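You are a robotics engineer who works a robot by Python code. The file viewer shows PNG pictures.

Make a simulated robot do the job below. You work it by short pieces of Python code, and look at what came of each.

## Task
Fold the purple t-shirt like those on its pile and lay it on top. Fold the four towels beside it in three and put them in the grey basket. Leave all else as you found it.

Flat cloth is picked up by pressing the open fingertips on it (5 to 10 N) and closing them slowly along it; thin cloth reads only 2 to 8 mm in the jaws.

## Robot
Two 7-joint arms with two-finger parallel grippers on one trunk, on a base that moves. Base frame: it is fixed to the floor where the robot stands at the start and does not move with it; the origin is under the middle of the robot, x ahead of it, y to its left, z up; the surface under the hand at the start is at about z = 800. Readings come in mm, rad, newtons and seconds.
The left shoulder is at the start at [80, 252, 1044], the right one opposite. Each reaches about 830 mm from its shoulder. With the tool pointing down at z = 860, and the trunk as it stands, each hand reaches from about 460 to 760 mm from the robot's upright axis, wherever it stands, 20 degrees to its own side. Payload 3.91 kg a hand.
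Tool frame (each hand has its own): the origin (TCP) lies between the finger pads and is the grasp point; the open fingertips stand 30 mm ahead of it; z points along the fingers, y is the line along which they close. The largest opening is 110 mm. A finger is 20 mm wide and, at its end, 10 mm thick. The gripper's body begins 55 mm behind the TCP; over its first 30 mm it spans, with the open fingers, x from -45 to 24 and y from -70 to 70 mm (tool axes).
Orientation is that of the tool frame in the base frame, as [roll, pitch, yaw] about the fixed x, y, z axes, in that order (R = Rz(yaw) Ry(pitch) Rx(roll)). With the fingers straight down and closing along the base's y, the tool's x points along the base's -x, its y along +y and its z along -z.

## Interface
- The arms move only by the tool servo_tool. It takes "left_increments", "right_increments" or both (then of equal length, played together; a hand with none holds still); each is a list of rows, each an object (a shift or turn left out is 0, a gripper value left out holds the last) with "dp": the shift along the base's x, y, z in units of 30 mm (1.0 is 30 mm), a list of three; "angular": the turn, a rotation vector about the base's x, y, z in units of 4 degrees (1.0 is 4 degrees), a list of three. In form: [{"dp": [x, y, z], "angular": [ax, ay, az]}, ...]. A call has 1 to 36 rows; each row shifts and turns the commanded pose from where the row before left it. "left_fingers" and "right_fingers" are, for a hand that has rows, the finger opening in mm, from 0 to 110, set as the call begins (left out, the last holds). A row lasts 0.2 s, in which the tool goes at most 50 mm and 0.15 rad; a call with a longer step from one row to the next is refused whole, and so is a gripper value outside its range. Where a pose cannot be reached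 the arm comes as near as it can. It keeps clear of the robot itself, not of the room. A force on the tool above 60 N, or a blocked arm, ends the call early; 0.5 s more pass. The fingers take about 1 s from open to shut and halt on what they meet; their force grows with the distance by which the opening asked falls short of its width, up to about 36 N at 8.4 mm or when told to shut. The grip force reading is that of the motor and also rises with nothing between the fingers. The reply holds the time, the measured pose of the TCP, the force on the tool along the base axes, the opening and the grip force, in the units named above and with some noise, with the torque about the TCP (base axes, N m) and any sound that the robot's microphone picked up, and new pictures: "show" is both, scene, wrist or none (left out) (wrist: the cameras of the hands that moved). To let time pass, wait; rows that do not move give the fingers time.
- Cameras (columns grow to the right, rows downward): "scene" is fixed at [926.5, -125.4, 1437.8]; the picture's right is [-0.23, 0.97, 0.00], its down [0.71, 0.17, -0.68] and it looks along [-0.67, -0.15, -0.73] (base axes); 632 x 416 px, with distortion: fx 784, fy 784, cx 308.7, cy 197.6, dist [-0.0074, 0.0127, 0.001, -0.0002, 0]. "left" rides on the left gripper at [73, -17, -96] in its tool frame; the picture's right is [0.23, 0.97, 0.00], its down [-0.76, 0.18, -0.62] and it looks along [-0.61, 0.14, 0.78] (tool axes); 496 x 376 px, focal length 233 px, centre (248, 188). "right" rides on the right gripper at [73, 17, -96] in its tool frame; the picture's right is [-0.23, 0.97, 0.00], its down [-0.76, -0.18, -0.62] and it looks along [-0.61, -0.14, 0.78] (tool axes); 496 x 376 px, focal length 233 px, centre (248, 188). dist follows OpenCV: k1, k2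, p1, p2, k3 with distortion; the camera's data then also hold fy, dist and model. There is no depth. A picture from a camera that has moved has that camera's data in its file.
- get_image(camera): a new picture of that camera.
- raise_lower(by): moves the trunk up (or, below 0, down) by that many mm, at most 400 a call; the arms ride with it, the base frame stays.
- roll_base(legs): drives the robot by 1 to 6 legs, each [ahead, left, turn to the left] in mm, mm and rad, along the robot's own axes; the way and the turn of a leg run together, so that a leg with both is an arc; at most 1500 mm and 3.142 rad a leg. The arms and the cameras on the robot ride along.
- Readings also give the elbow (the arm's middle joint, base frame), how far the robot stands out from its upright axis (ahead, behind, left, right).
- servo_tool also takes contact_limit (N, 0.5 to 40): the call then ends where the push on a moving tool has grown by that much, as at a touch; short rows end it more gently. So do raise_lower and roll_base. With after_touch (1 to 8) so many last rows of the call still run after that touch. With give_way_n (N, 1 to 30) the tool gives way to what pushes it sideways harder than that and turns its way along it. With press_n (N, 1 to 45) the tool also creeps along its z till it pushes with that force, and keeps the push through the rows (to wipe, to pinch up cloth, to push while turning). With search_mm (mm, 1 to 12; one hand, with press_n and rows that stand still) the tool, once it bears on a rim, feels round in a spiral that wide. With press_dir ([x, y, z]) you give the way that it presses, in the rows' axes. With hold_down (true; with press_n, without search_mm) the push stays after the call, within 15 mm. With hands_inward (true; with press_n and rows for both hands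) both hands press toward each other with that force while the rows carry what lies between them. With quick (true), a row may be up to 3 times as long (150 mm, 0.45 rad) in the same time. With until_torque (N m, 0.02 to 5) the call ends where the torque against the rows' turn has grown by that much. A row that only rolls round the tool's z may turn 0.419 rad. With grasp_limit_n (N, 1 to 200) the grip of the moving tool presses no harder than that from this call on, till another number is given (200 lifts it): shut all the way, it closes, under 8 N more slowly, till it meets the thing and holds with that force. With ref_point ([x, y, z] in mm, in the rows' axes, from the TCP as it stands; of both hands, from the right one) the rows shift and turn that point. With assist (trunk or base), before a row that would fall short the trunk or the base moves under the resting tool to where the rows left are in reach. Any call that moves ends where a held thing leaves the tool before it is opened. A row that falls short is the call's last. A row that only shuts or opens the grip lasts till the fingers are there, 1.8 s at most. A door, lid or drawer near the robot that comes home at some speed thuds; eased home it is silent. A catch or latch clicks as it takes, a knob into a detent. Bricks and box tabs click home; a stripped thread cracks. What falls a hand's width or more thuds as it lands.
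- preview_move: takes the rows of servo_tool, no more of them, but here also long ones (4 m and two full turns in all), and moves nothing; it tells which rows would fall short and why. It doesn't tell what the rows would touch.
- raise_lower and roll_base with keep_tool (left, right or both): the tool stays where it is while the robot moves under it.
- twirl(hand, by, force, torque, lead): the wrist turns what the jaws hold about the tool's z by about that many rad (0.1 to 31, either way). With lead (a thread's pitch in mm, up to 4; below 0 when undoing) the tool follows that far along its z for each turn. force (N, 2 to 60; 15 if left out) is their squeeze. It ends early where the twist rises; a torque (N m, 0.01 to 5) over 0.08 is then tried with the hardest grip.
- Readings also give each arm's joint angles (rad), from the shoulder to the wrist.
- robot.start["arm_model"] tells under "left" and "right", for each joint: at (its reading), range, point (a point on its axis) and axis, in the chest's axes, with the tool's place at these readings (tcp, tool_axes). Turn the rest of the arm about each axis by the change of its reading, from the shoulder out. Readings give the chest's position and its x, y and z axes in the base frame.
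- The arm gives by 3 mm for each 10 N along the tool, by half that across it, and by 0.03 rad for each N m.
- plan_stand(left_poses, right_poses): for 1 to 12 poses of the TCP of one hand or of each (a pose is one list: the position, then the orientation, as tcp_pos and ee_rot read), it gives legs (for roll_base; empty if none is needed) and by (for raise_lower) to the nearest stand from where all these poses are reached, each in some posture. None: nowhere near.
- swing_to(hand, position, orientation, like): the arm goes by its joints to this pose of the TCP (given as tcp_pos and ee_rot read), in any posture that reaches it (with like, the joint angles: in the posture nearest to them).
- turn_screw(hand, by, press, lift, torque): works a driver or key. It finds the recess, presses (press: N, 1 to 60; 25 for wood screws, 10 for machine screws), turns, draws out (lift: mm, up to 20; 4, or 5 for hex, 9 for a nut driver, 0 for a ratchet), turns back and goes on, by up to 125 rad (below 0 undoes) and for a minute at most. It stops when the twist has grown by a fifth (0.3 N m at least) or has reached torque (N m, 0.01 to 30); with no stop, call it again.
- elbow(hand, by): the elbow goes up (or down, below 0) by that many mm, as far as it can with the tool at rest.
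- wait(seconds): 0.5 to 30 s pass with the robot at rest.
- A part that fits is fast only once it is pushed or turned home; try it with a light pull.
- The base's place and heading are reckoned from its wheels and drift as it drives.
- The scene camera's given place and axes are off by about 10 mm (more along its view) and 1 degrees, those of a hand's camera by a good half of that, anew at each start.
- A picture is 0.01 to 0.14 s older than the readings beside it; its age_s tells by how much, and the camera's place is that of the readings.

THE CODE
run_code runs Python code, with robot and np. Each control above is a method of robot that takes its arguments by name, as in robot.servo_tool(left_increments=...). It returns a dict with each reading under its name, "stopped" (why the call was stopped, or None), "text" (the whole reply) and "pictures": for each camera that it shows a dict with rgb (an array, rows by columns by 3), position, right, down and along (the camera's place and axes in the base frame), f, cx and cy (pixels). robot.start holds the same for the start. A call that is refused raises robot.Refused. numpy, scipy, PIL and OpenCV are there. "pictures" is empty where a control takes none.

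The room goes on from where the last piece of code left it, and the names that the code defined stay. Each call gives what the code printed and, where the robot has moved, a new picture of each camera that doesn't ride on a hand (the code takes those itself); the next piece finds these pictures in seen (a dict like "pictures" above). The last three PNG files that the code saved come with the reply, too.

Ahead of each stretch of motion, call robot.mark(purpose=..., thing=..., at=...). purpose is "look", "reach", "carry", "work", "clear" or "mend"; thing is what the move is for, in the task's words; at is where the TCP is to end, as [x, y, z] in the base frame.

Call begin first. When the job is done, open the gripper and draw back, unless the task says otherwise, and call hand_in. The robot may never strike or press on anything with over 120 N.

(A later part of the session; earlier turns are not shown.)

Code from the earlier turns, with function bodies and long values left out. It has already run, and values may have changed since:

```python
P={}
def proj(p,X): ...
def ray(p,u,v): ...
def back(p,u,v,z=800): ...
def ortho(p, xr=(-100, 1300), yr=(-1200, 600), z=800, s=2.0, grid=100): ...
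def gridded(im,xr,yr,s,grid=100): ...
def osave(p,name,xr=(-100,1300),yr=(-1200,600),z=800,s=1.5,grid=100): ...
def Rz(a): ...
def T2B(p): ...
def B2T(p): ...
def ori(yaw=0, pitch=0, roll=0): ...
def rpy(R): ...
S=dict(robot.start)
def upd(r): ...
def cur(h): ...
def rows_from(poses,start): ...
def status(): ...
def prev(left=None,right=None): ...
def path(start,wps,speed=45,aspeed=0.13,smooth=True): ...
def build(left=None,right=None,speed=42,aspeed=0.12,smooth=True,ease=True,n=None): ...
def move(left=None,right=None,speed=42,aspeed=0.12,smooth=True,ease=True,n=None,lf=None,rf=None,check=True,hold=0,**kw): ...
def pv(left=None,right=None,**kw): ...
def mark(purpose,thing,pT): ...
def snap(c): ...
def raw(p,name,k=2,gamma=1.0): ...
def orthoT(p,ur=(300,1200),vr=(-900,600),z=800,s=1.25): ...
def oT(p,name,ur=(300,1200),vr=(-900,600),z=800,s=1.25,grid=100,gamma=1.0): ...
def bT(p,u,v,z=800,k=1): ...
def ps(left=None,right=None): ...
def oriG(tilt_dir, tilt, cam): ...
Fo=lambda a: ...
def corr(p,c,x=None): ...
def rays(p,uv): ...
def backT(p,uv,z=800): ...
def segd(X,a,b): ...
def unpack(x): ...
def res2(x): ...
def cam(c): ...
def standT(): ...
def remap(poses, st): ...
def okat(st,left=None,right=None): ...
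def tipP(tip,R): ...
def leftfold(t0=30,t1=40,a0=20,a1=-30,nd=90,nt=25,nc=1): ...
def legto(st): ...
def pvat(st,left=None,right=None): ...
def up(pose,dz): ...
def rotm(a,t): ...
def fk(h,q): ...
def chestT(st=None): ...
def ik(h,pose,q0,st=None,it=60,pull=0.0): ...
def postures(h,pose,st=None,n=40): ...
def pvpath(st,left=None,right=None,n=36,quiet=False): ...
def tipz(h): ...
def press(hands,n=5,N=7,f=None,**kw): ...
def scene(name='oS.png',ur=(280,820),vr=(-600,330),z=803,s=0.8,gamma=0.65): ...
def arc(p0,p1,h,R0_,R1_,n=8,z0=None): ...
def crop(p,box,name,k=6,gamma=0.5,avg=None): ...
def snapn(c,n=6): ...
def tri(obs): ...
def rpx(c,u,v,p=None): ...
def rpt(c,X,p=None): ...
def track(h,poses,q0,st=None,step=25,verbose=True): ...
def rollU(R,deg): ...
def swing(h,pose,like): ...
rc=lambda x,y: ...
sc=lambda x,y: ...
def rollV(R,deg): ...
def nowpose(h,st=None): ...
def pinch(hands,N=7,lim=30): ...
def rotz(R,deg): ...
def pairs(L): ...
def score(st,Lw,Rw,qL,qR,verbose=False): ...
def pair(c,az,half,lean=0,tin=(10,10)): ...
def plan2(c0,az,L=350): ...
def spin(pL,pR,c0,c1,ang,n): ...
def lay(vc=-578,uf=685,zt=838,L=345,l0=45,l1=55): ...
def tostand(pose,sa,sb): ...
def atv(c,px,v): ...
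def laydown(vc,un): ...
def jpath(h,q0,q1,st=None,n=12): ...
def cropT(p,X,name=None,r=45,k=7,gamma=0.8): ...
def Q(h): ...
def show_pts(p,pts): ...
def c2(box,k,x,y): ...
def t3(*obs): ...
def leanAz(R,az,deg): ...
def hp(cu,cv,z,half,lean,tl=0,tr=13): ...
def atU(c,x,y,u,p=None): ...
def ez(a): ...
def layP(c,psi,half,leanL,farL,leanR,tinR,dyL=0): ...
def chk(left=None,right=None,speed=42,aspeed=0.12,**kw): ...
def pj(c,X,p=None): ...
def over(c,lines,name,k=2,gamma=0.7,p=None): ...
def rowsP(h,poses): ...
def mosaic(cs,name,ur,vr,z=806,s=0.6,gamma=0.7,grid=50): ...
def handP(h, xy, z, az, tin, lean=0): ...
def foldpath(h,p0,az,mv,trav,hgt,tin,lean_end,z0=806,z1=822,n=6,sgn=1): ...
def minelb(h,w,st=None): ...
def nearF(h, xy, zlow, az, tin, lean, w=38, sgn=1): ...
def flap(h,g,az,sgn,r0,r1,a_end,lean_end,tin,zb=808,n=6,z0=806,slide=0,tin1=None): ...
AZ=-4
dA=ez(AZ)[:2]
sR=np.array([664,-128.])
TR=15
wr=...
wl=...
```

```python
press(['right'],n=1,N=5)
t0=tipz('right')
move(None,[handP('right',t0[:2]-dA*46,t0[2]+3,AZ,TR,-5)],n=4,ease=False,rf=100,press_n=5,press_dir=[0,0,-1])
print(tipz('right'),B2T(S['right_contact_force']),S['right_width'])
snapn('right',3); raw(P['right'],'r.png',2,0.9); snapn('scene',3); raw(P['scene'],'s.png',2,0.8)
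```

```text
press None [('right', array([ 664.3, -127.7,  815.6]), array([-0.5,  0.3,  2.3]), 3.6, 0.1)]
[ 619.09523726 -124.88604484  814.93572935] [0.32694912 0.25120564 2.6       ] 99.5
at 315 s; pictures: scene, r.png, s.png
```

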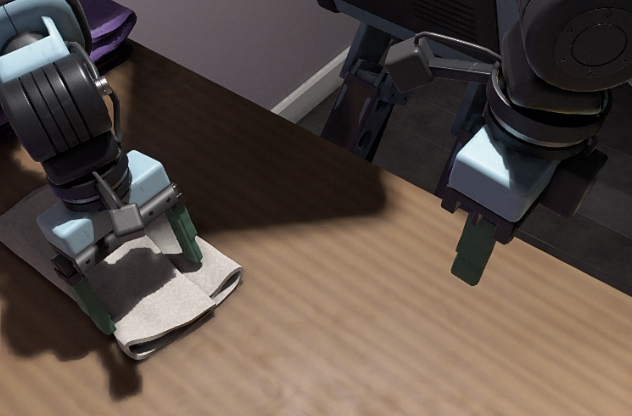

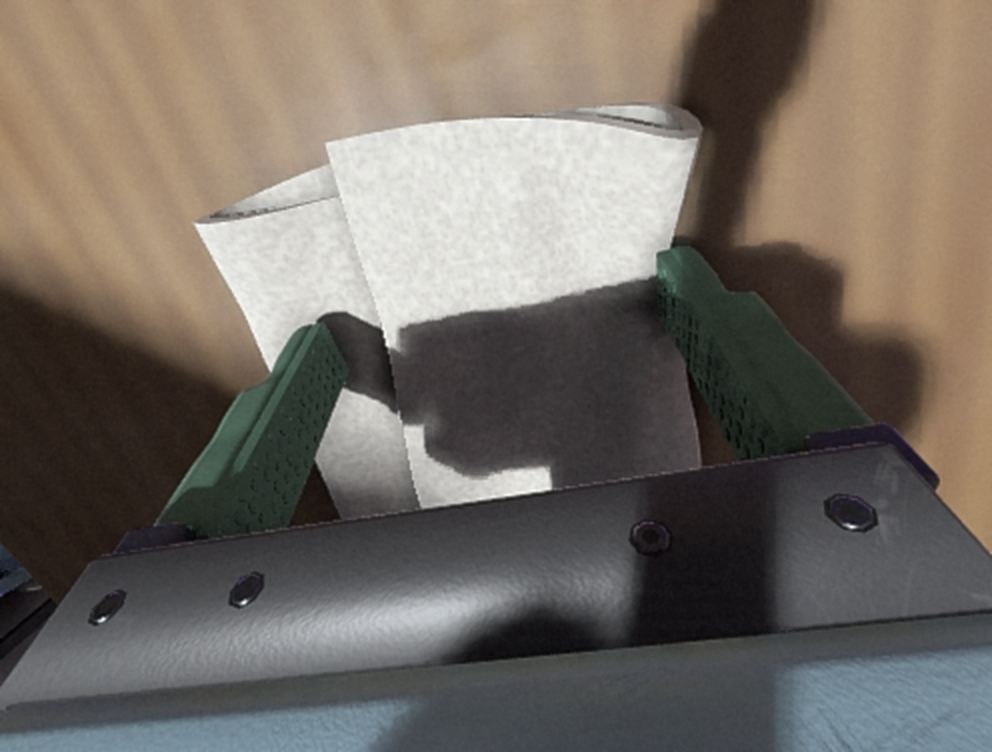

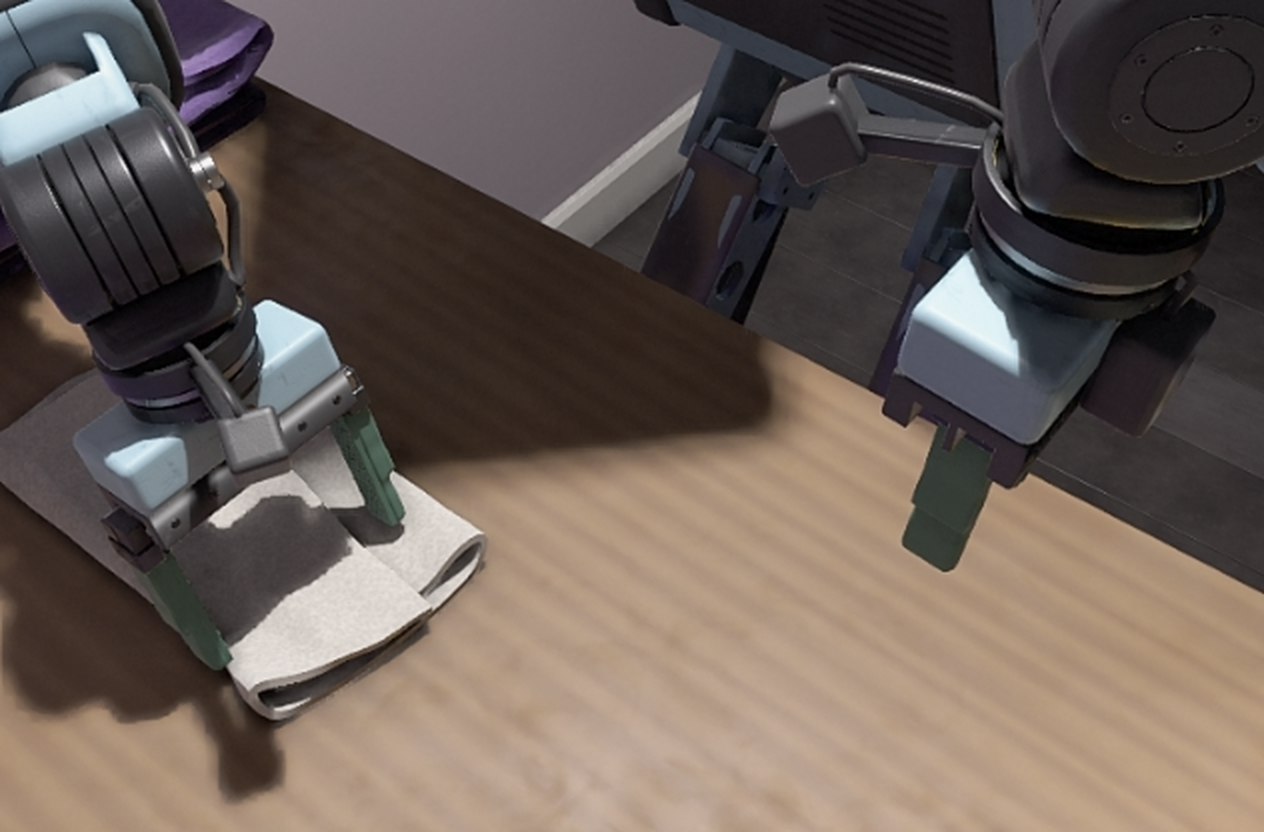

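```python
gC=np.array([618,-203.]); TR=14
mark('reach','white towel',handP('right',gC,815,AZ,TR)[0])
move(None,[handP('right',t0[:2]-dA*46+[0,-3],835,AZ,TR,-4),handP('right',gC+[0,35],848,AZ,TR,-1)],speed=30,ease=False)
move(None,[handP('right',gC+[0,4],842,AZ,TR),handP('right',gC,822,AZ,TR)],speed=20,rf=64)
snapn('right',3); raw(P['right'],'r0.png',2,0.9)
pinch(['right'],N=9,lim=30)
snapn('right',3); raw(P['right'],'r.png',2,0.9); snapn('scene',3); raw(P['scene'],'s.png',2,0.8)
```

```text
press None [('right', array([ 618.7, -202.6,  814.2]), array([-2.1, -0.2,  8.1]), 63.4, 0.1)]
press None [('right', array([ 619.6, -202.4,  814.1]), array([2.1, 0.2, 9.2]), 12.6, 25.2)]
at 321 s; pictures: scene, r0.png, r.png, s.png
```

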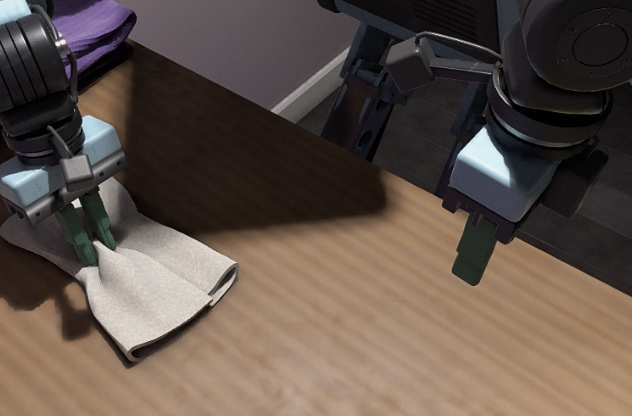

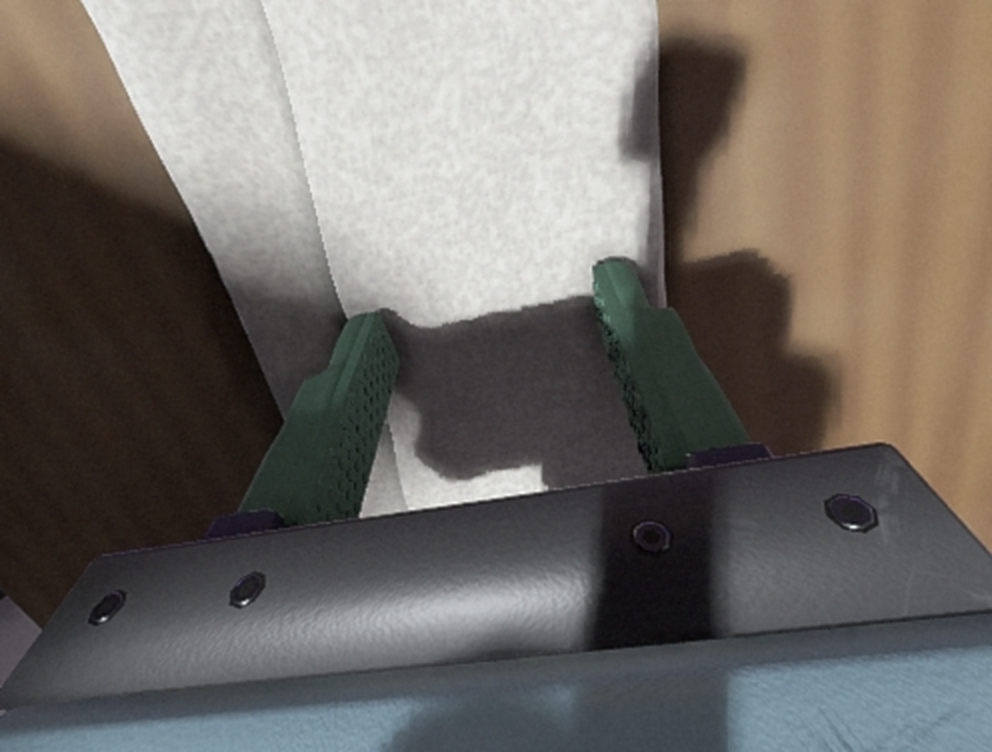

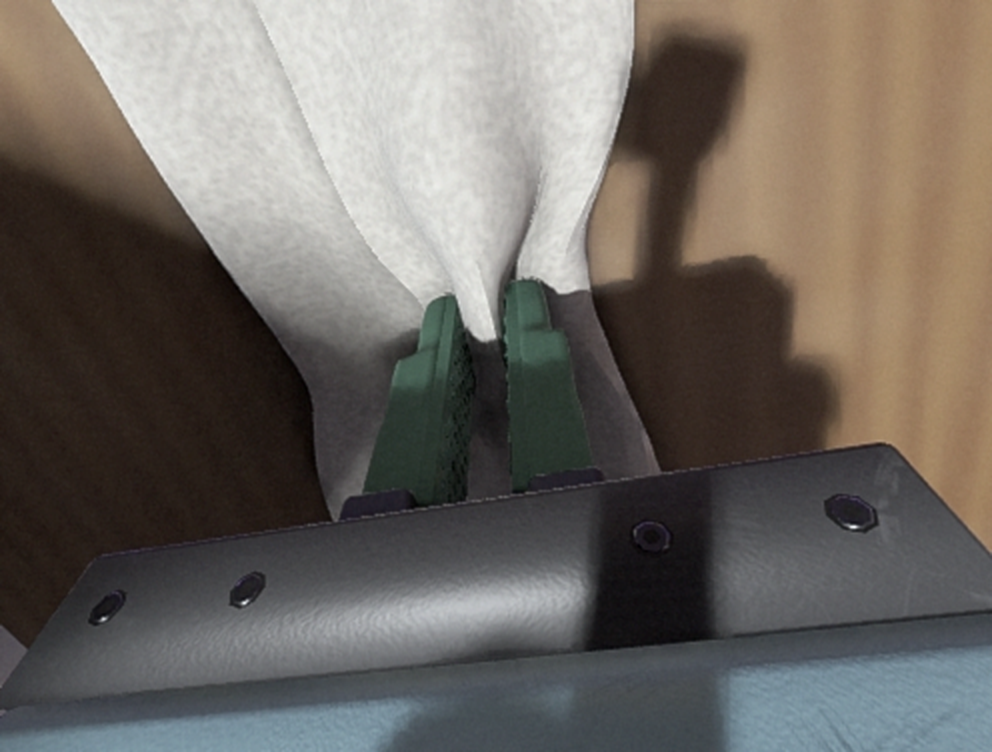

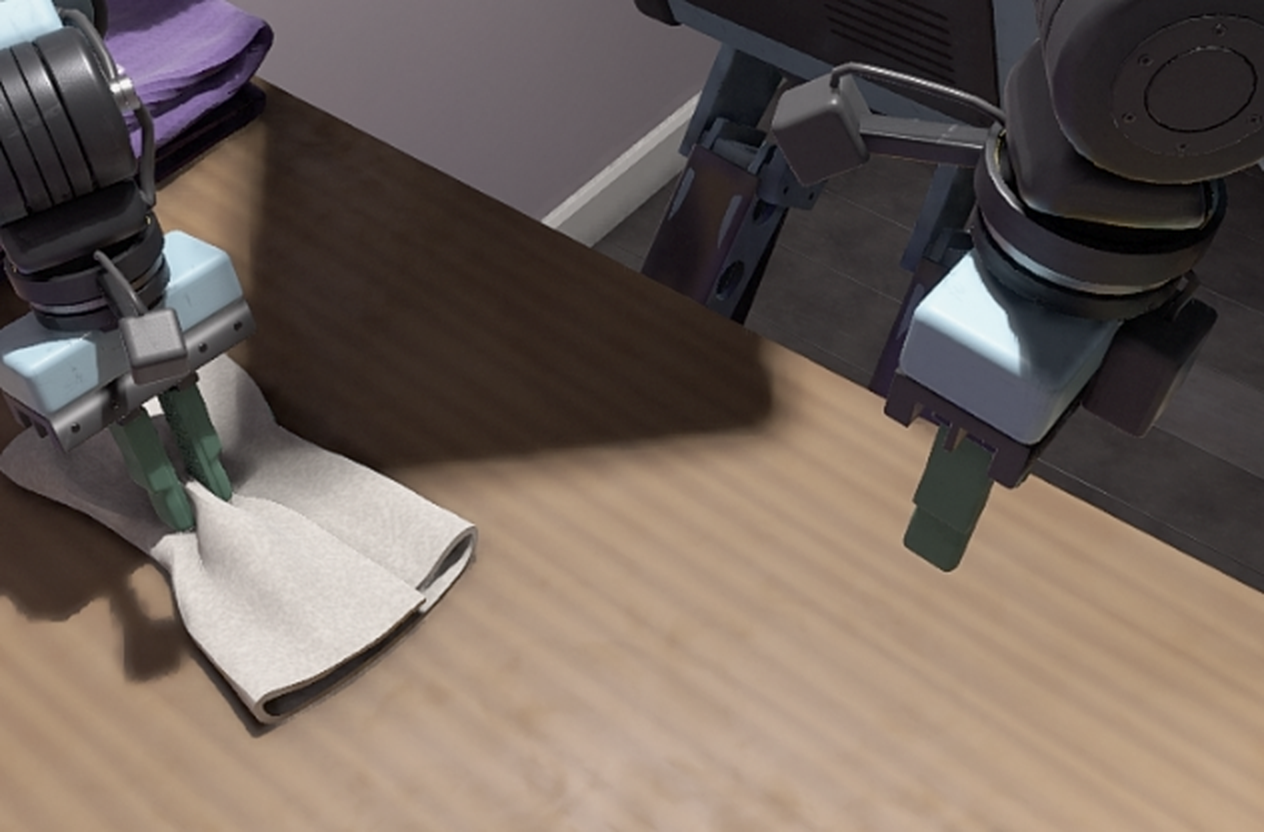

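```python
mark('carry','white towel',(878,-630,850))
move(None,[handP('right',gC,840,AZ,TR),handP('right',gC+[8,-12],960,AZ-10,TR)],speed=30); status()
snapn('right',2); raw(P['right'],'r.png',2,0.9); snapn('scene',2); raw(P['scene'],'s.png',2,0.8)
```

```text
t 323.1 stopped None base [43.1, -180.5, -0.409] trunk [-407.0, 108.0] out [570.0, 290.0, 620.0, 460.0]
left T [ 530.2  152.6 1030.2] F [-0.1  0.4  0. ] w 39.9 g 0.2 q [1.909, 1.143, -1.18, 2.101, -1.421, 1.766, -0.599] elb [ 337.  395. 1135.]
right T [ 622.6 -222.8  984.6] F [-0.5  0.1 -0.4] w 10.6 g 36.4 q [2.096, 0.527, -1.581, 1.726, -1.468, 1.349, -0.141] elb [ 474. -542. 1163.]
at 324 s; pictures: scene, r.png, s.png
```

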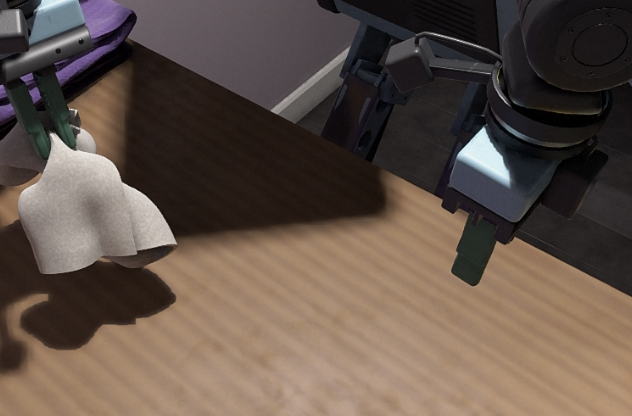

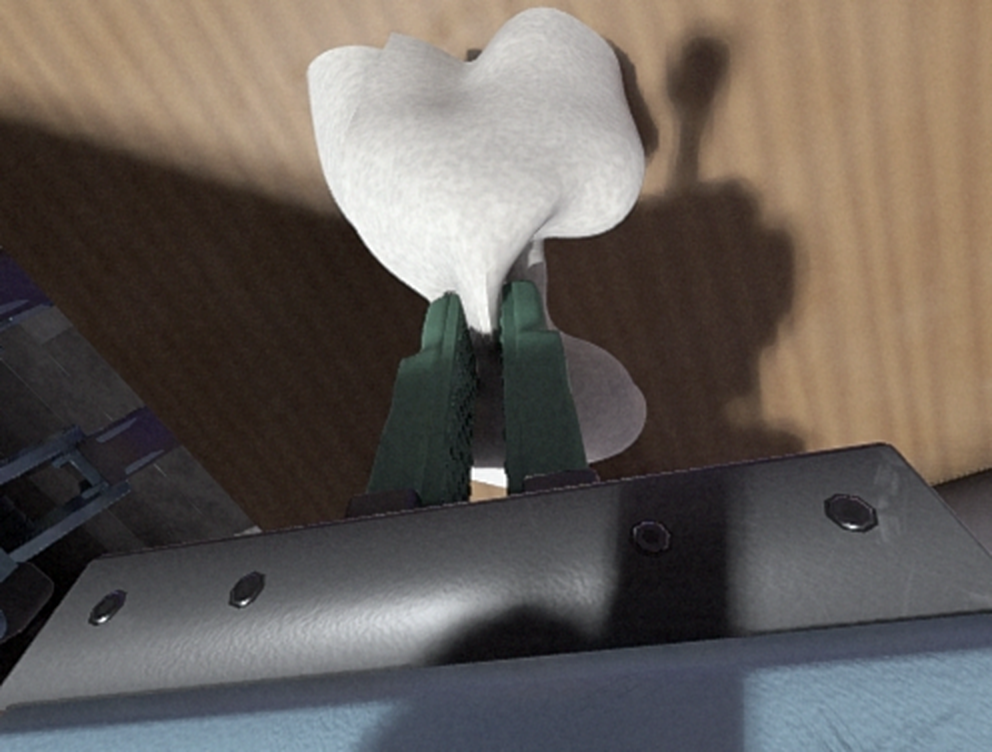

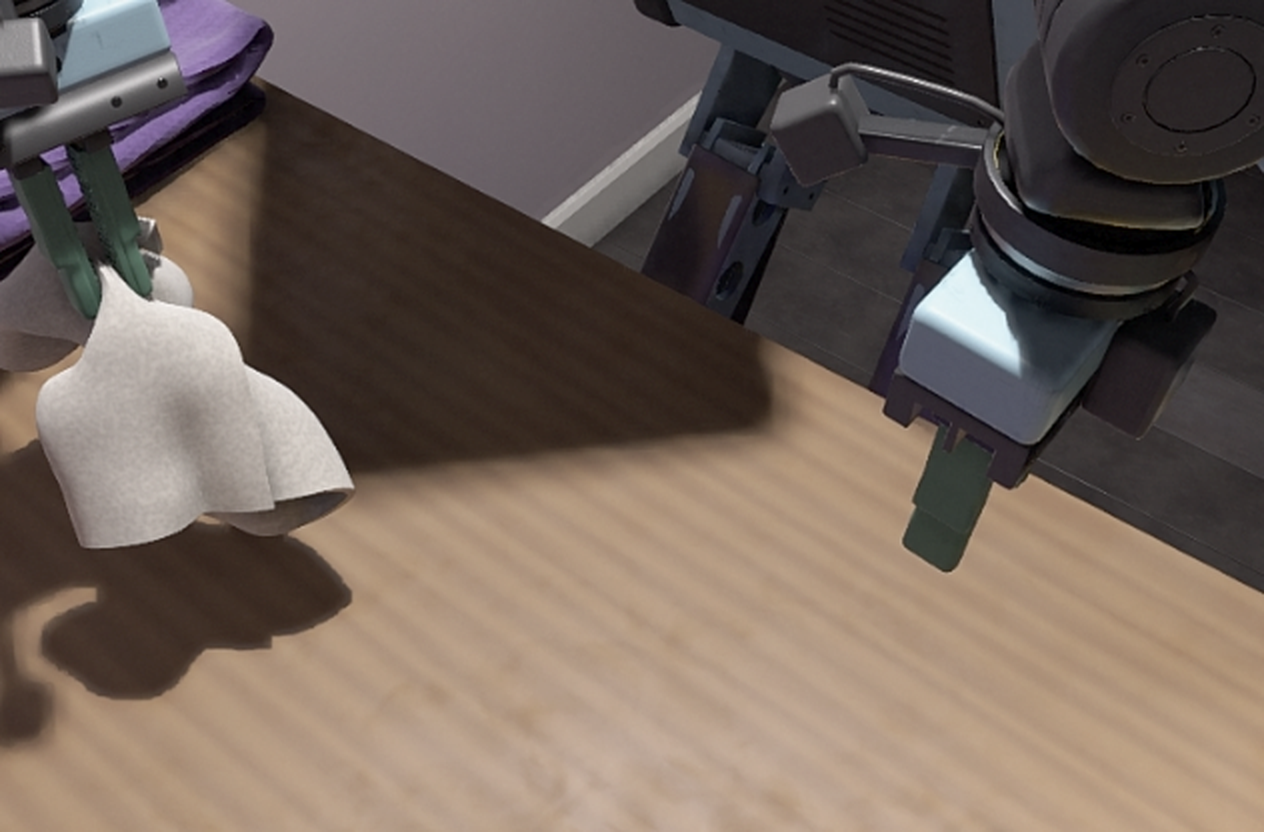

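```python
snapn('right',3); raw(P['right'],'r.png',2,0.9); snapn('scene',3); raw(P['scene'],'s.png',2,0.8)
print(tipz('right'))
print('near fold end',tri([rpx('scene',353/2,490/2),rpx('right',308/2,68/2)]))
print('flap corner',tri([rpx('scene',273/2,508/2),rpx('right',392/2,33/2)]))
print('far fold end',tri([rpx('scene',85/2,547/2),rpx('right',555/2,10/2)]))
```

```text
[ 624.02504309 -215.86581614  955.45358439]
near fold end (array([ 591.2, -114.6,  875.2]), [1.1, 1.1])
flap corner (array([ 629.3, -125. ,  891. ]), [0.6, 0.6])
far fold end (array([ 691.1, -154.1,  908.8]), [11.7, 11.7])
at 325 s; pictures: r.png, s.png
```

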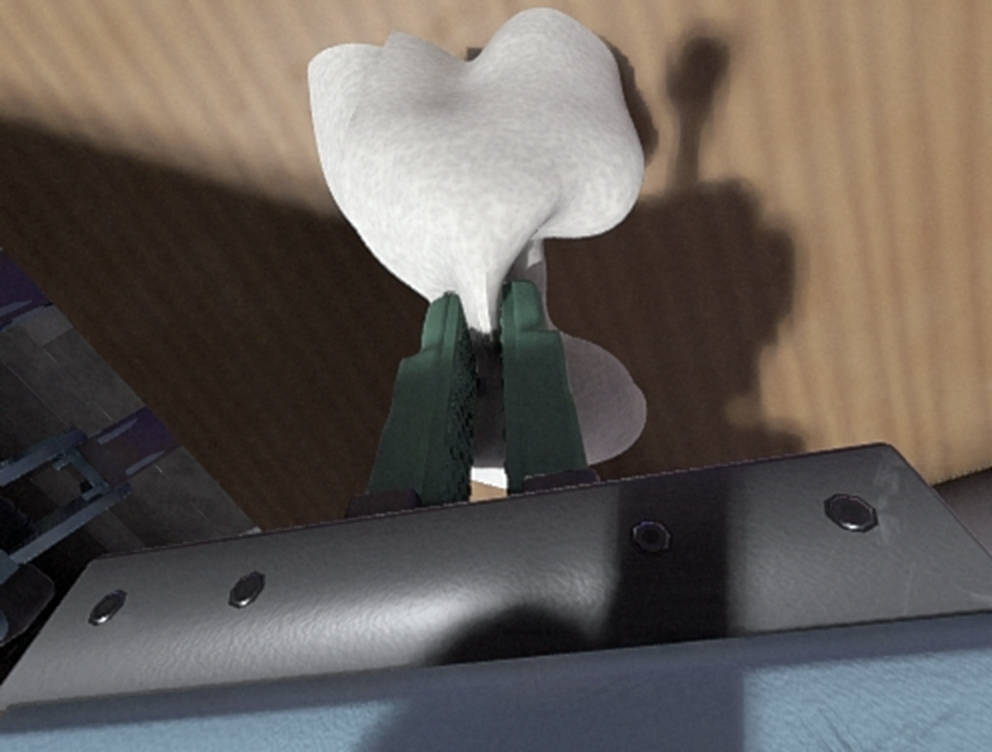

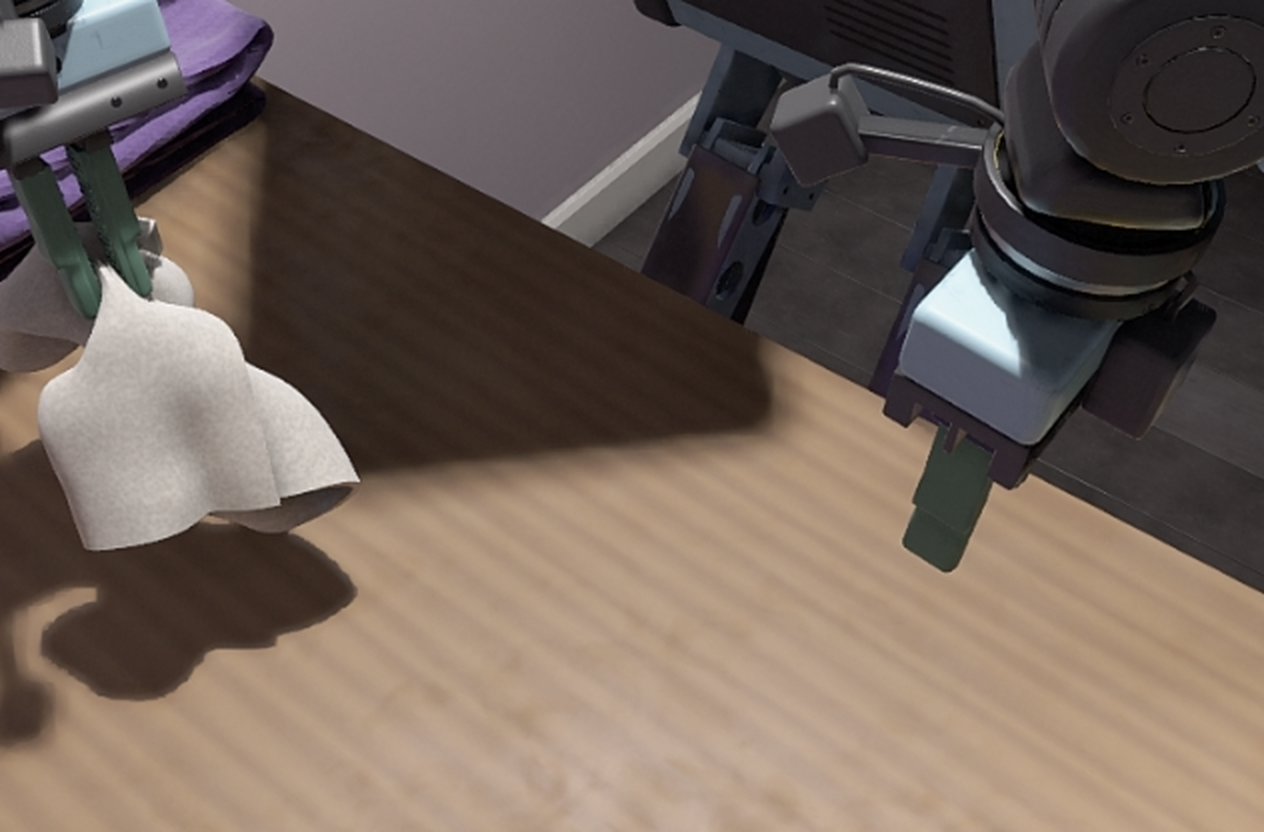

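```python
upd(robot.roll_base(legs=[legto((238,-105,0))])); print(S['stopped'],standT())
def carryP(xy,z,az,tin=TR): return handP('right',xy,z,az,tin)
w=[carryP([810,-380],1005,-50),carryP([868,-580],1005,-84),carryP([875,-625],990,-90)]
print(chk(None,w,36),minelb('right',w))
move(None,w,speed=36,aspeed=0.11); status()
snapn('right',4); raw(P['right'],'r.png',2.4,0.8); snapn('left',4); raw(P['left'],'l.png',2,0.8)
```

```text
None (np.float64(235.50617540182114), np.float64(-103.25619278090134), np.float64(-0.44963583646840866))
every row is in reach (np.float64(-617.0), np.float64(-499.0), np.float64(0.1))
t 330.0 stopped None base [175.1, -188.6, -0.418] trunk [-406.0, 108.0] out [700.0, 290.0, 620.0, 580.0]
left T [ 658.   195.7 1030.2] F [0.2 0.4 0.1] w 39.9 g 0.1 q [1.908, 1.143, -1.182, 2.101, -1.422, 1.765, -0.6] elb [ 465.  438. 1135.]
right T [ 868.1 -625.6 1019.2] F [-0.3  0.3 -0.3] w 9.9 g 36.2 q [2.147, 0.944, -1.583, 0.991, -1.569, 1.44, 0.049] elb [ 516. -610. 1170.]
at 331 s; pictures: scene, r.png, l.png
```

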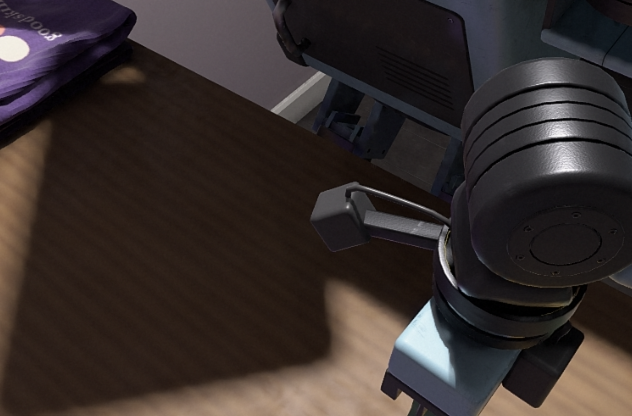

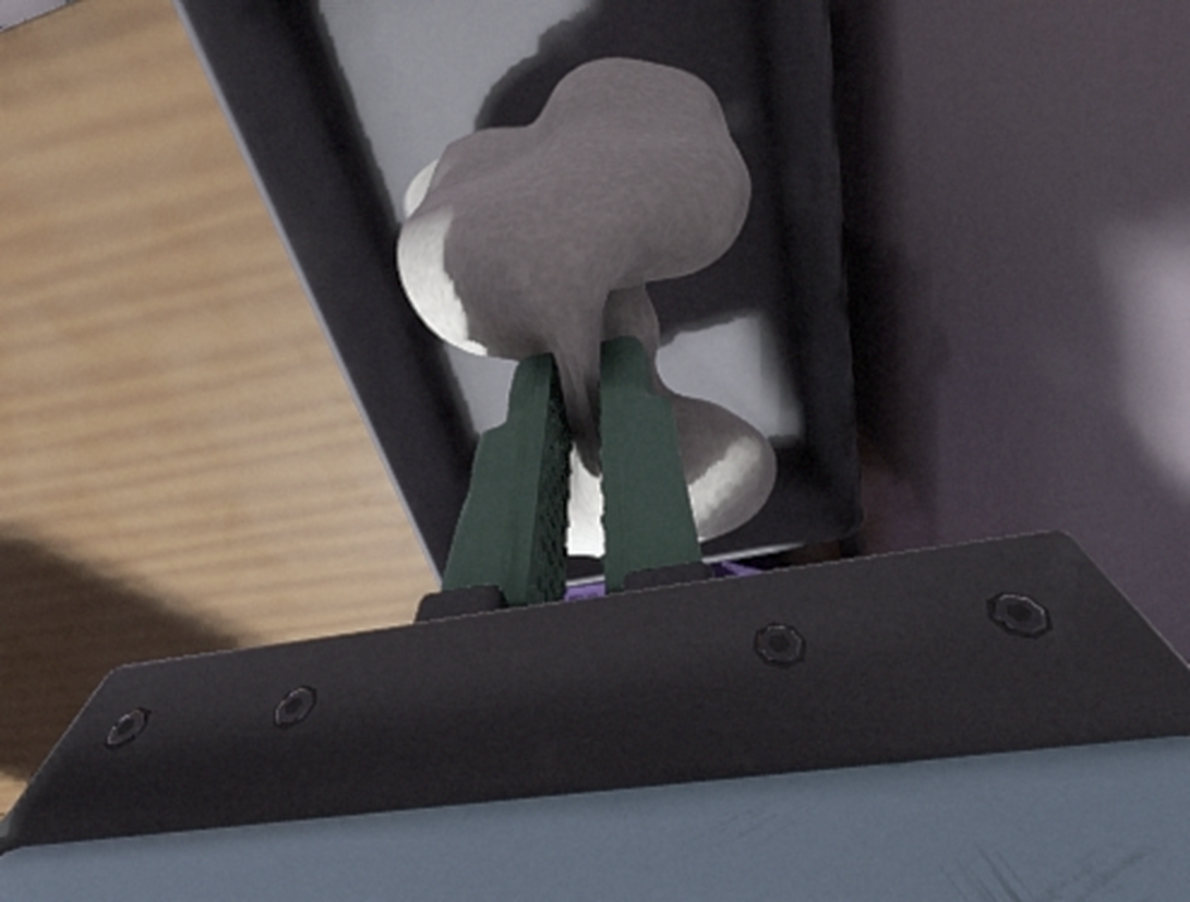

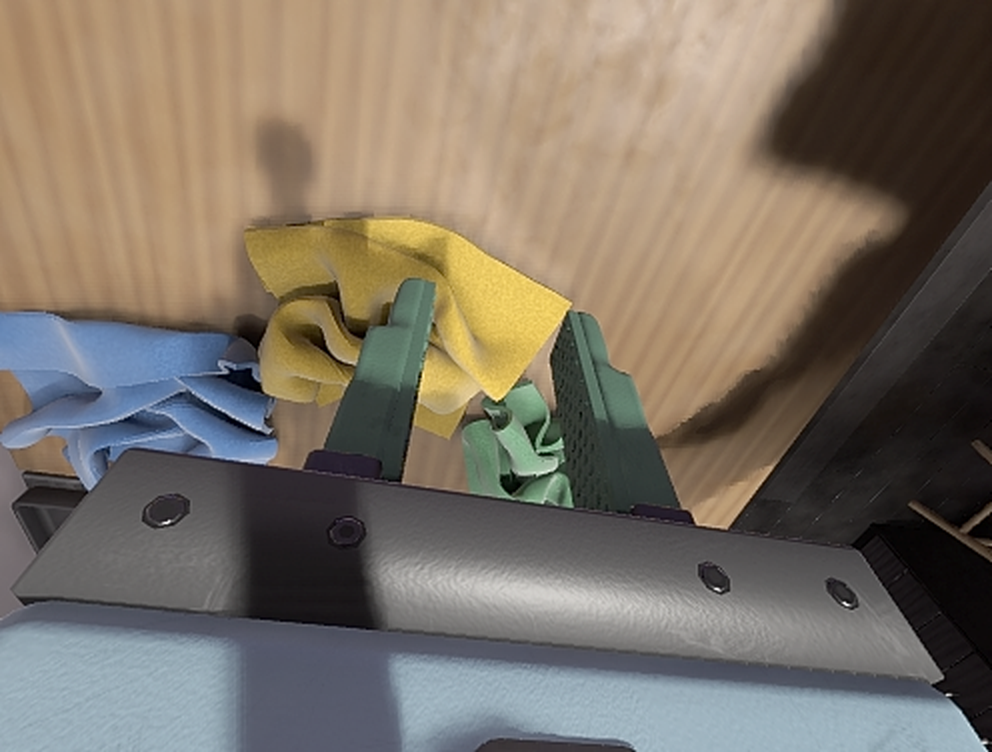

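```python
oT(cam('right'),'o.png',ur=(680,1060),vr=(-800,-440),z=880,s=0.4,grid=50,gamma=0.55)
snapn('right',2); raw(P['right'],'r.png',2.4,0.6); print(S['right_width'])
```

```text
9.9
at 331 s; pictures: o.png, r.png
```

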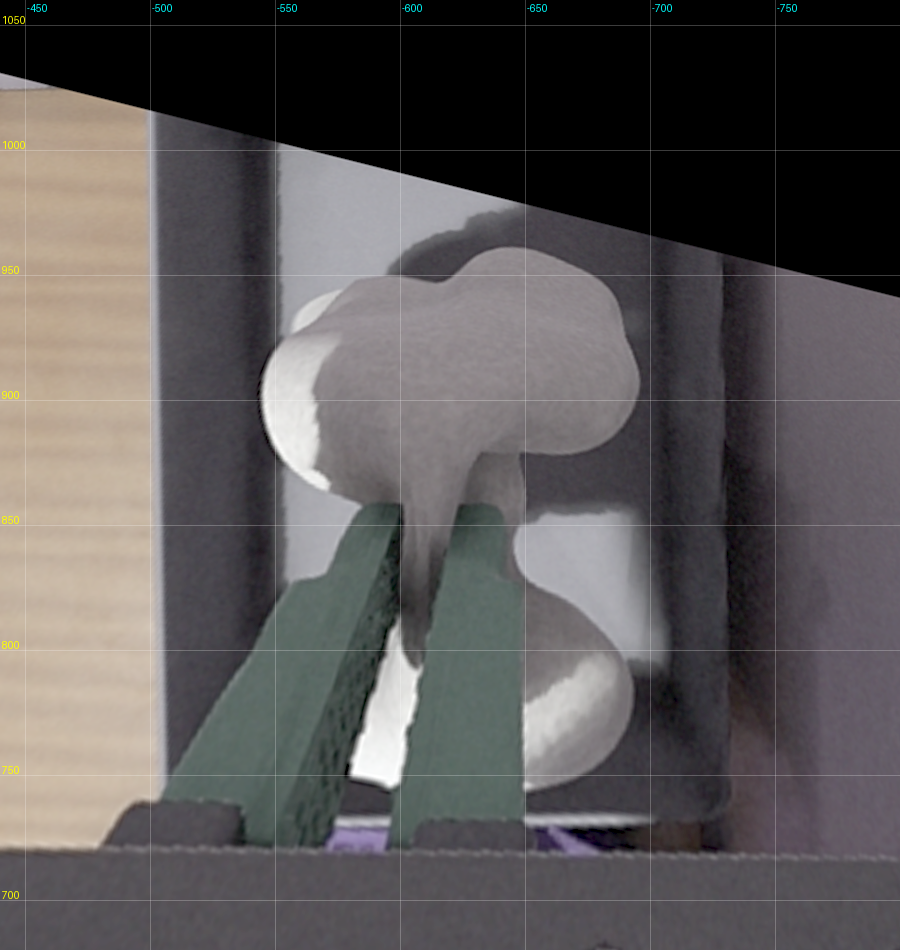

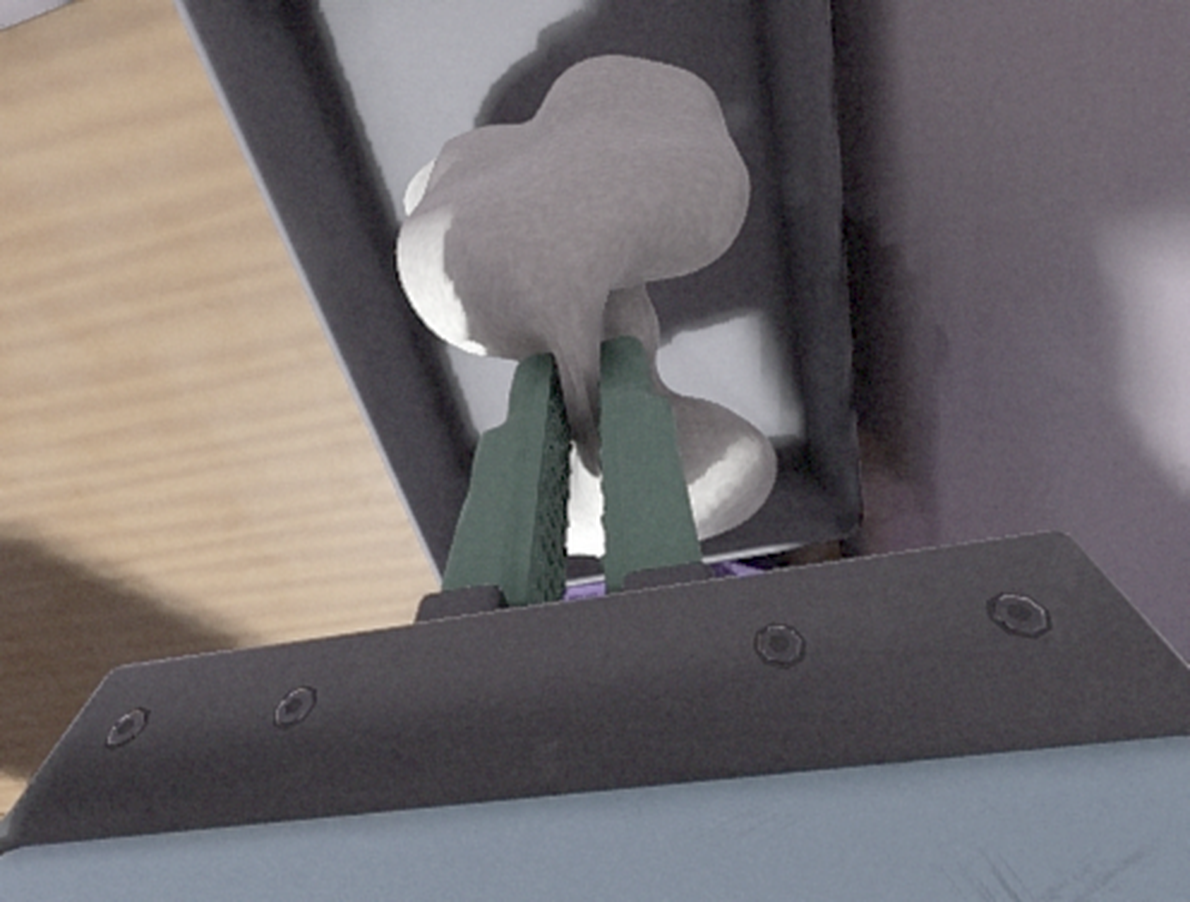

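```python
BC=np.array([886,-620.])
move(None,[carryP(BC,930,-90),carryP(BC,865,-90)],speed=22); status()
snapn('right',2); raw(P['right'],'r.png',2.4,0.6)
```

```text
t 333.0 stopped None base [175.1, -188.6, -0.418] trunk [-406.0, 108.0] out [710.0, 290.0, 620.0, 580.0]
left T [ 658.   195.7 1030.2] F [0.1 0.4 0.1] w 39.9 g 0.0 q [1.909, 1.143, -1.18, 2.101, -1.421, 1.766, -0.599] elb [ 465.  438. 1135.]
right T [ 878.6 -619.4  894. ] F [-0.3  0.2  0.2] w 9.9 g 36.1 q [1.939, 0.906, -1.637, 0.946, -1.541, 1.176, 0.033] elb [ 526. -601. 1121.]
at 333 s; pictures: scene, r.png
```

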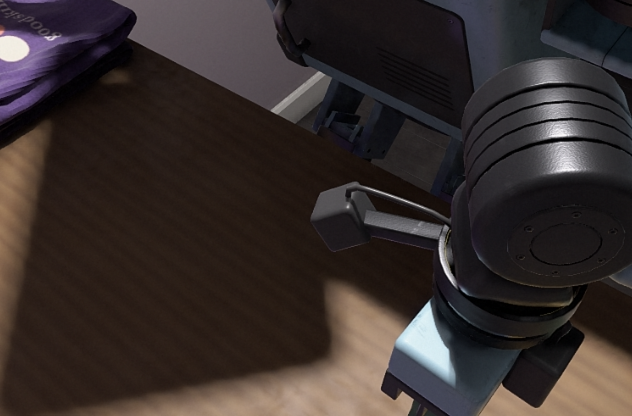

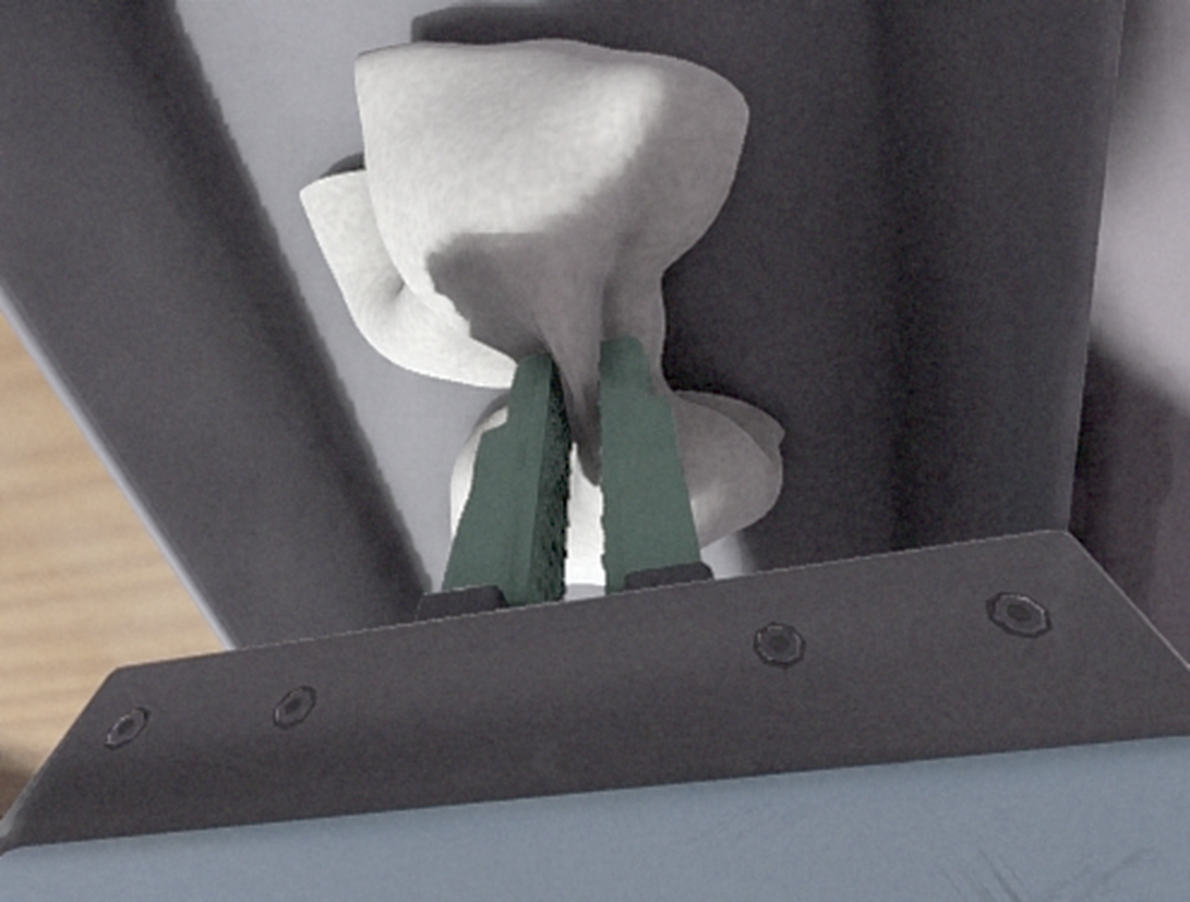

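```python
move(None,[carryP(BC,832,-90)],speed=16); status()
snapn('right',2); raw(P['right'],'r.png',2.4,0.6)
```

```text
t 334.2 stopped None base [175.1, -188.6, -0.418] trunk [-406.0, 108.0] out [710.0, 290.0, 620.0, 580.0]
left T [ 657.9  195.8 1030.1] F [0.1 0.4 0.1] w 39.9 g 0.0 q [1.909, 1.143, -1.18, 2.101, -1.421, 1.766, -0.599] elb [ 465.  438. 1135.]
right T [ 879.  -619.8  861.5] F [-0.3  0.3  2.4] w 9.9 g 35.9 q [1.878, 0.878, -1.635, 0.897, -1.538, 1.124, 0.009] elb [ 531. -594. 1106.]
at 334 s; pictures: scene, r.png
```

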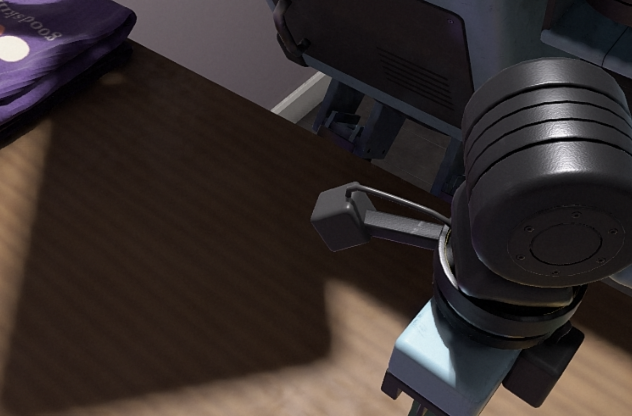

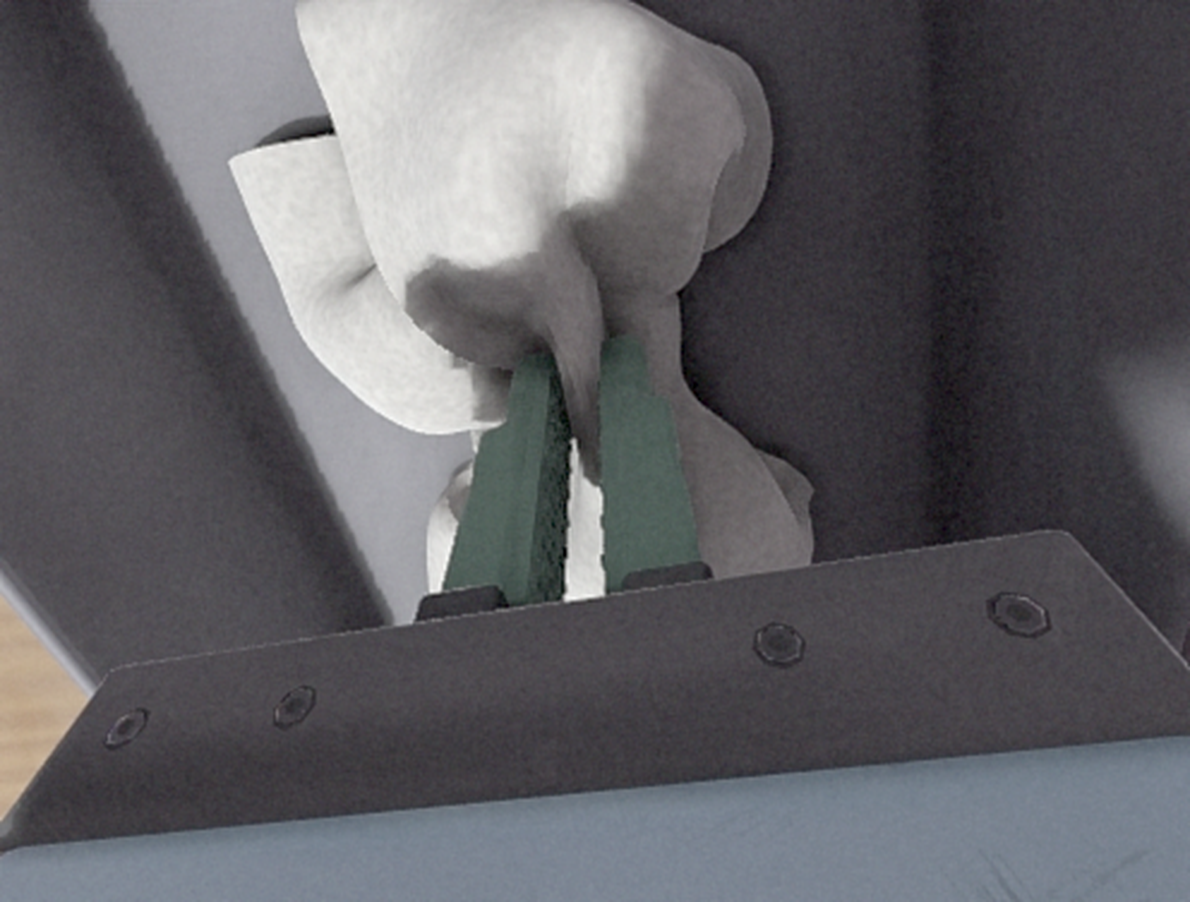

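```python
mark('mend','white towel',(770,-200,870))
w=[carryP(BC,930,-90),carryP(BC+[-5,20],1005,-90),carryP([760,-380],1000,-90),carryP([630,-215],965,-90,5),carryP([622,-200],940,-90,0)]
print(chk(None,w,40),minelb('right',w))
move(None,w,speed=40); status()
snapn('scene',2); raw(P['scene'],'s.png',2,0.6); snapn('right',2); raw(P['right'],'r.png',2,0.6)
```

```text
every row is in reach (np.float64(-627.0), np.float64(-507.0), np.float64(0.0))
t 338.3 stopped None base [175.0, -188.6, -0.418] trunk [-406.0, 108.0] out [490.0, 290.0, 620.0, 460.0]
left T [ 657.9  195.7 1030.3] F [0.2 0.4 0.1] w 39.9 g 0.0 q [1.911, 1.143, -1.18, 2.101, -1.421, 1.768, -0.599] elb [ 465.  438. 1135.]
right T [ 621.9 -199.7  969.2] F [-0.3  0.3 -0.1] w 9.9 g 35.9 q [2.145, 0.55, -1.641, 2.14, -1.485, 1.511, 1.583] elb [ 596. -506. 1175.]
at 339 s; pictures: scene, s.png, r.png
```

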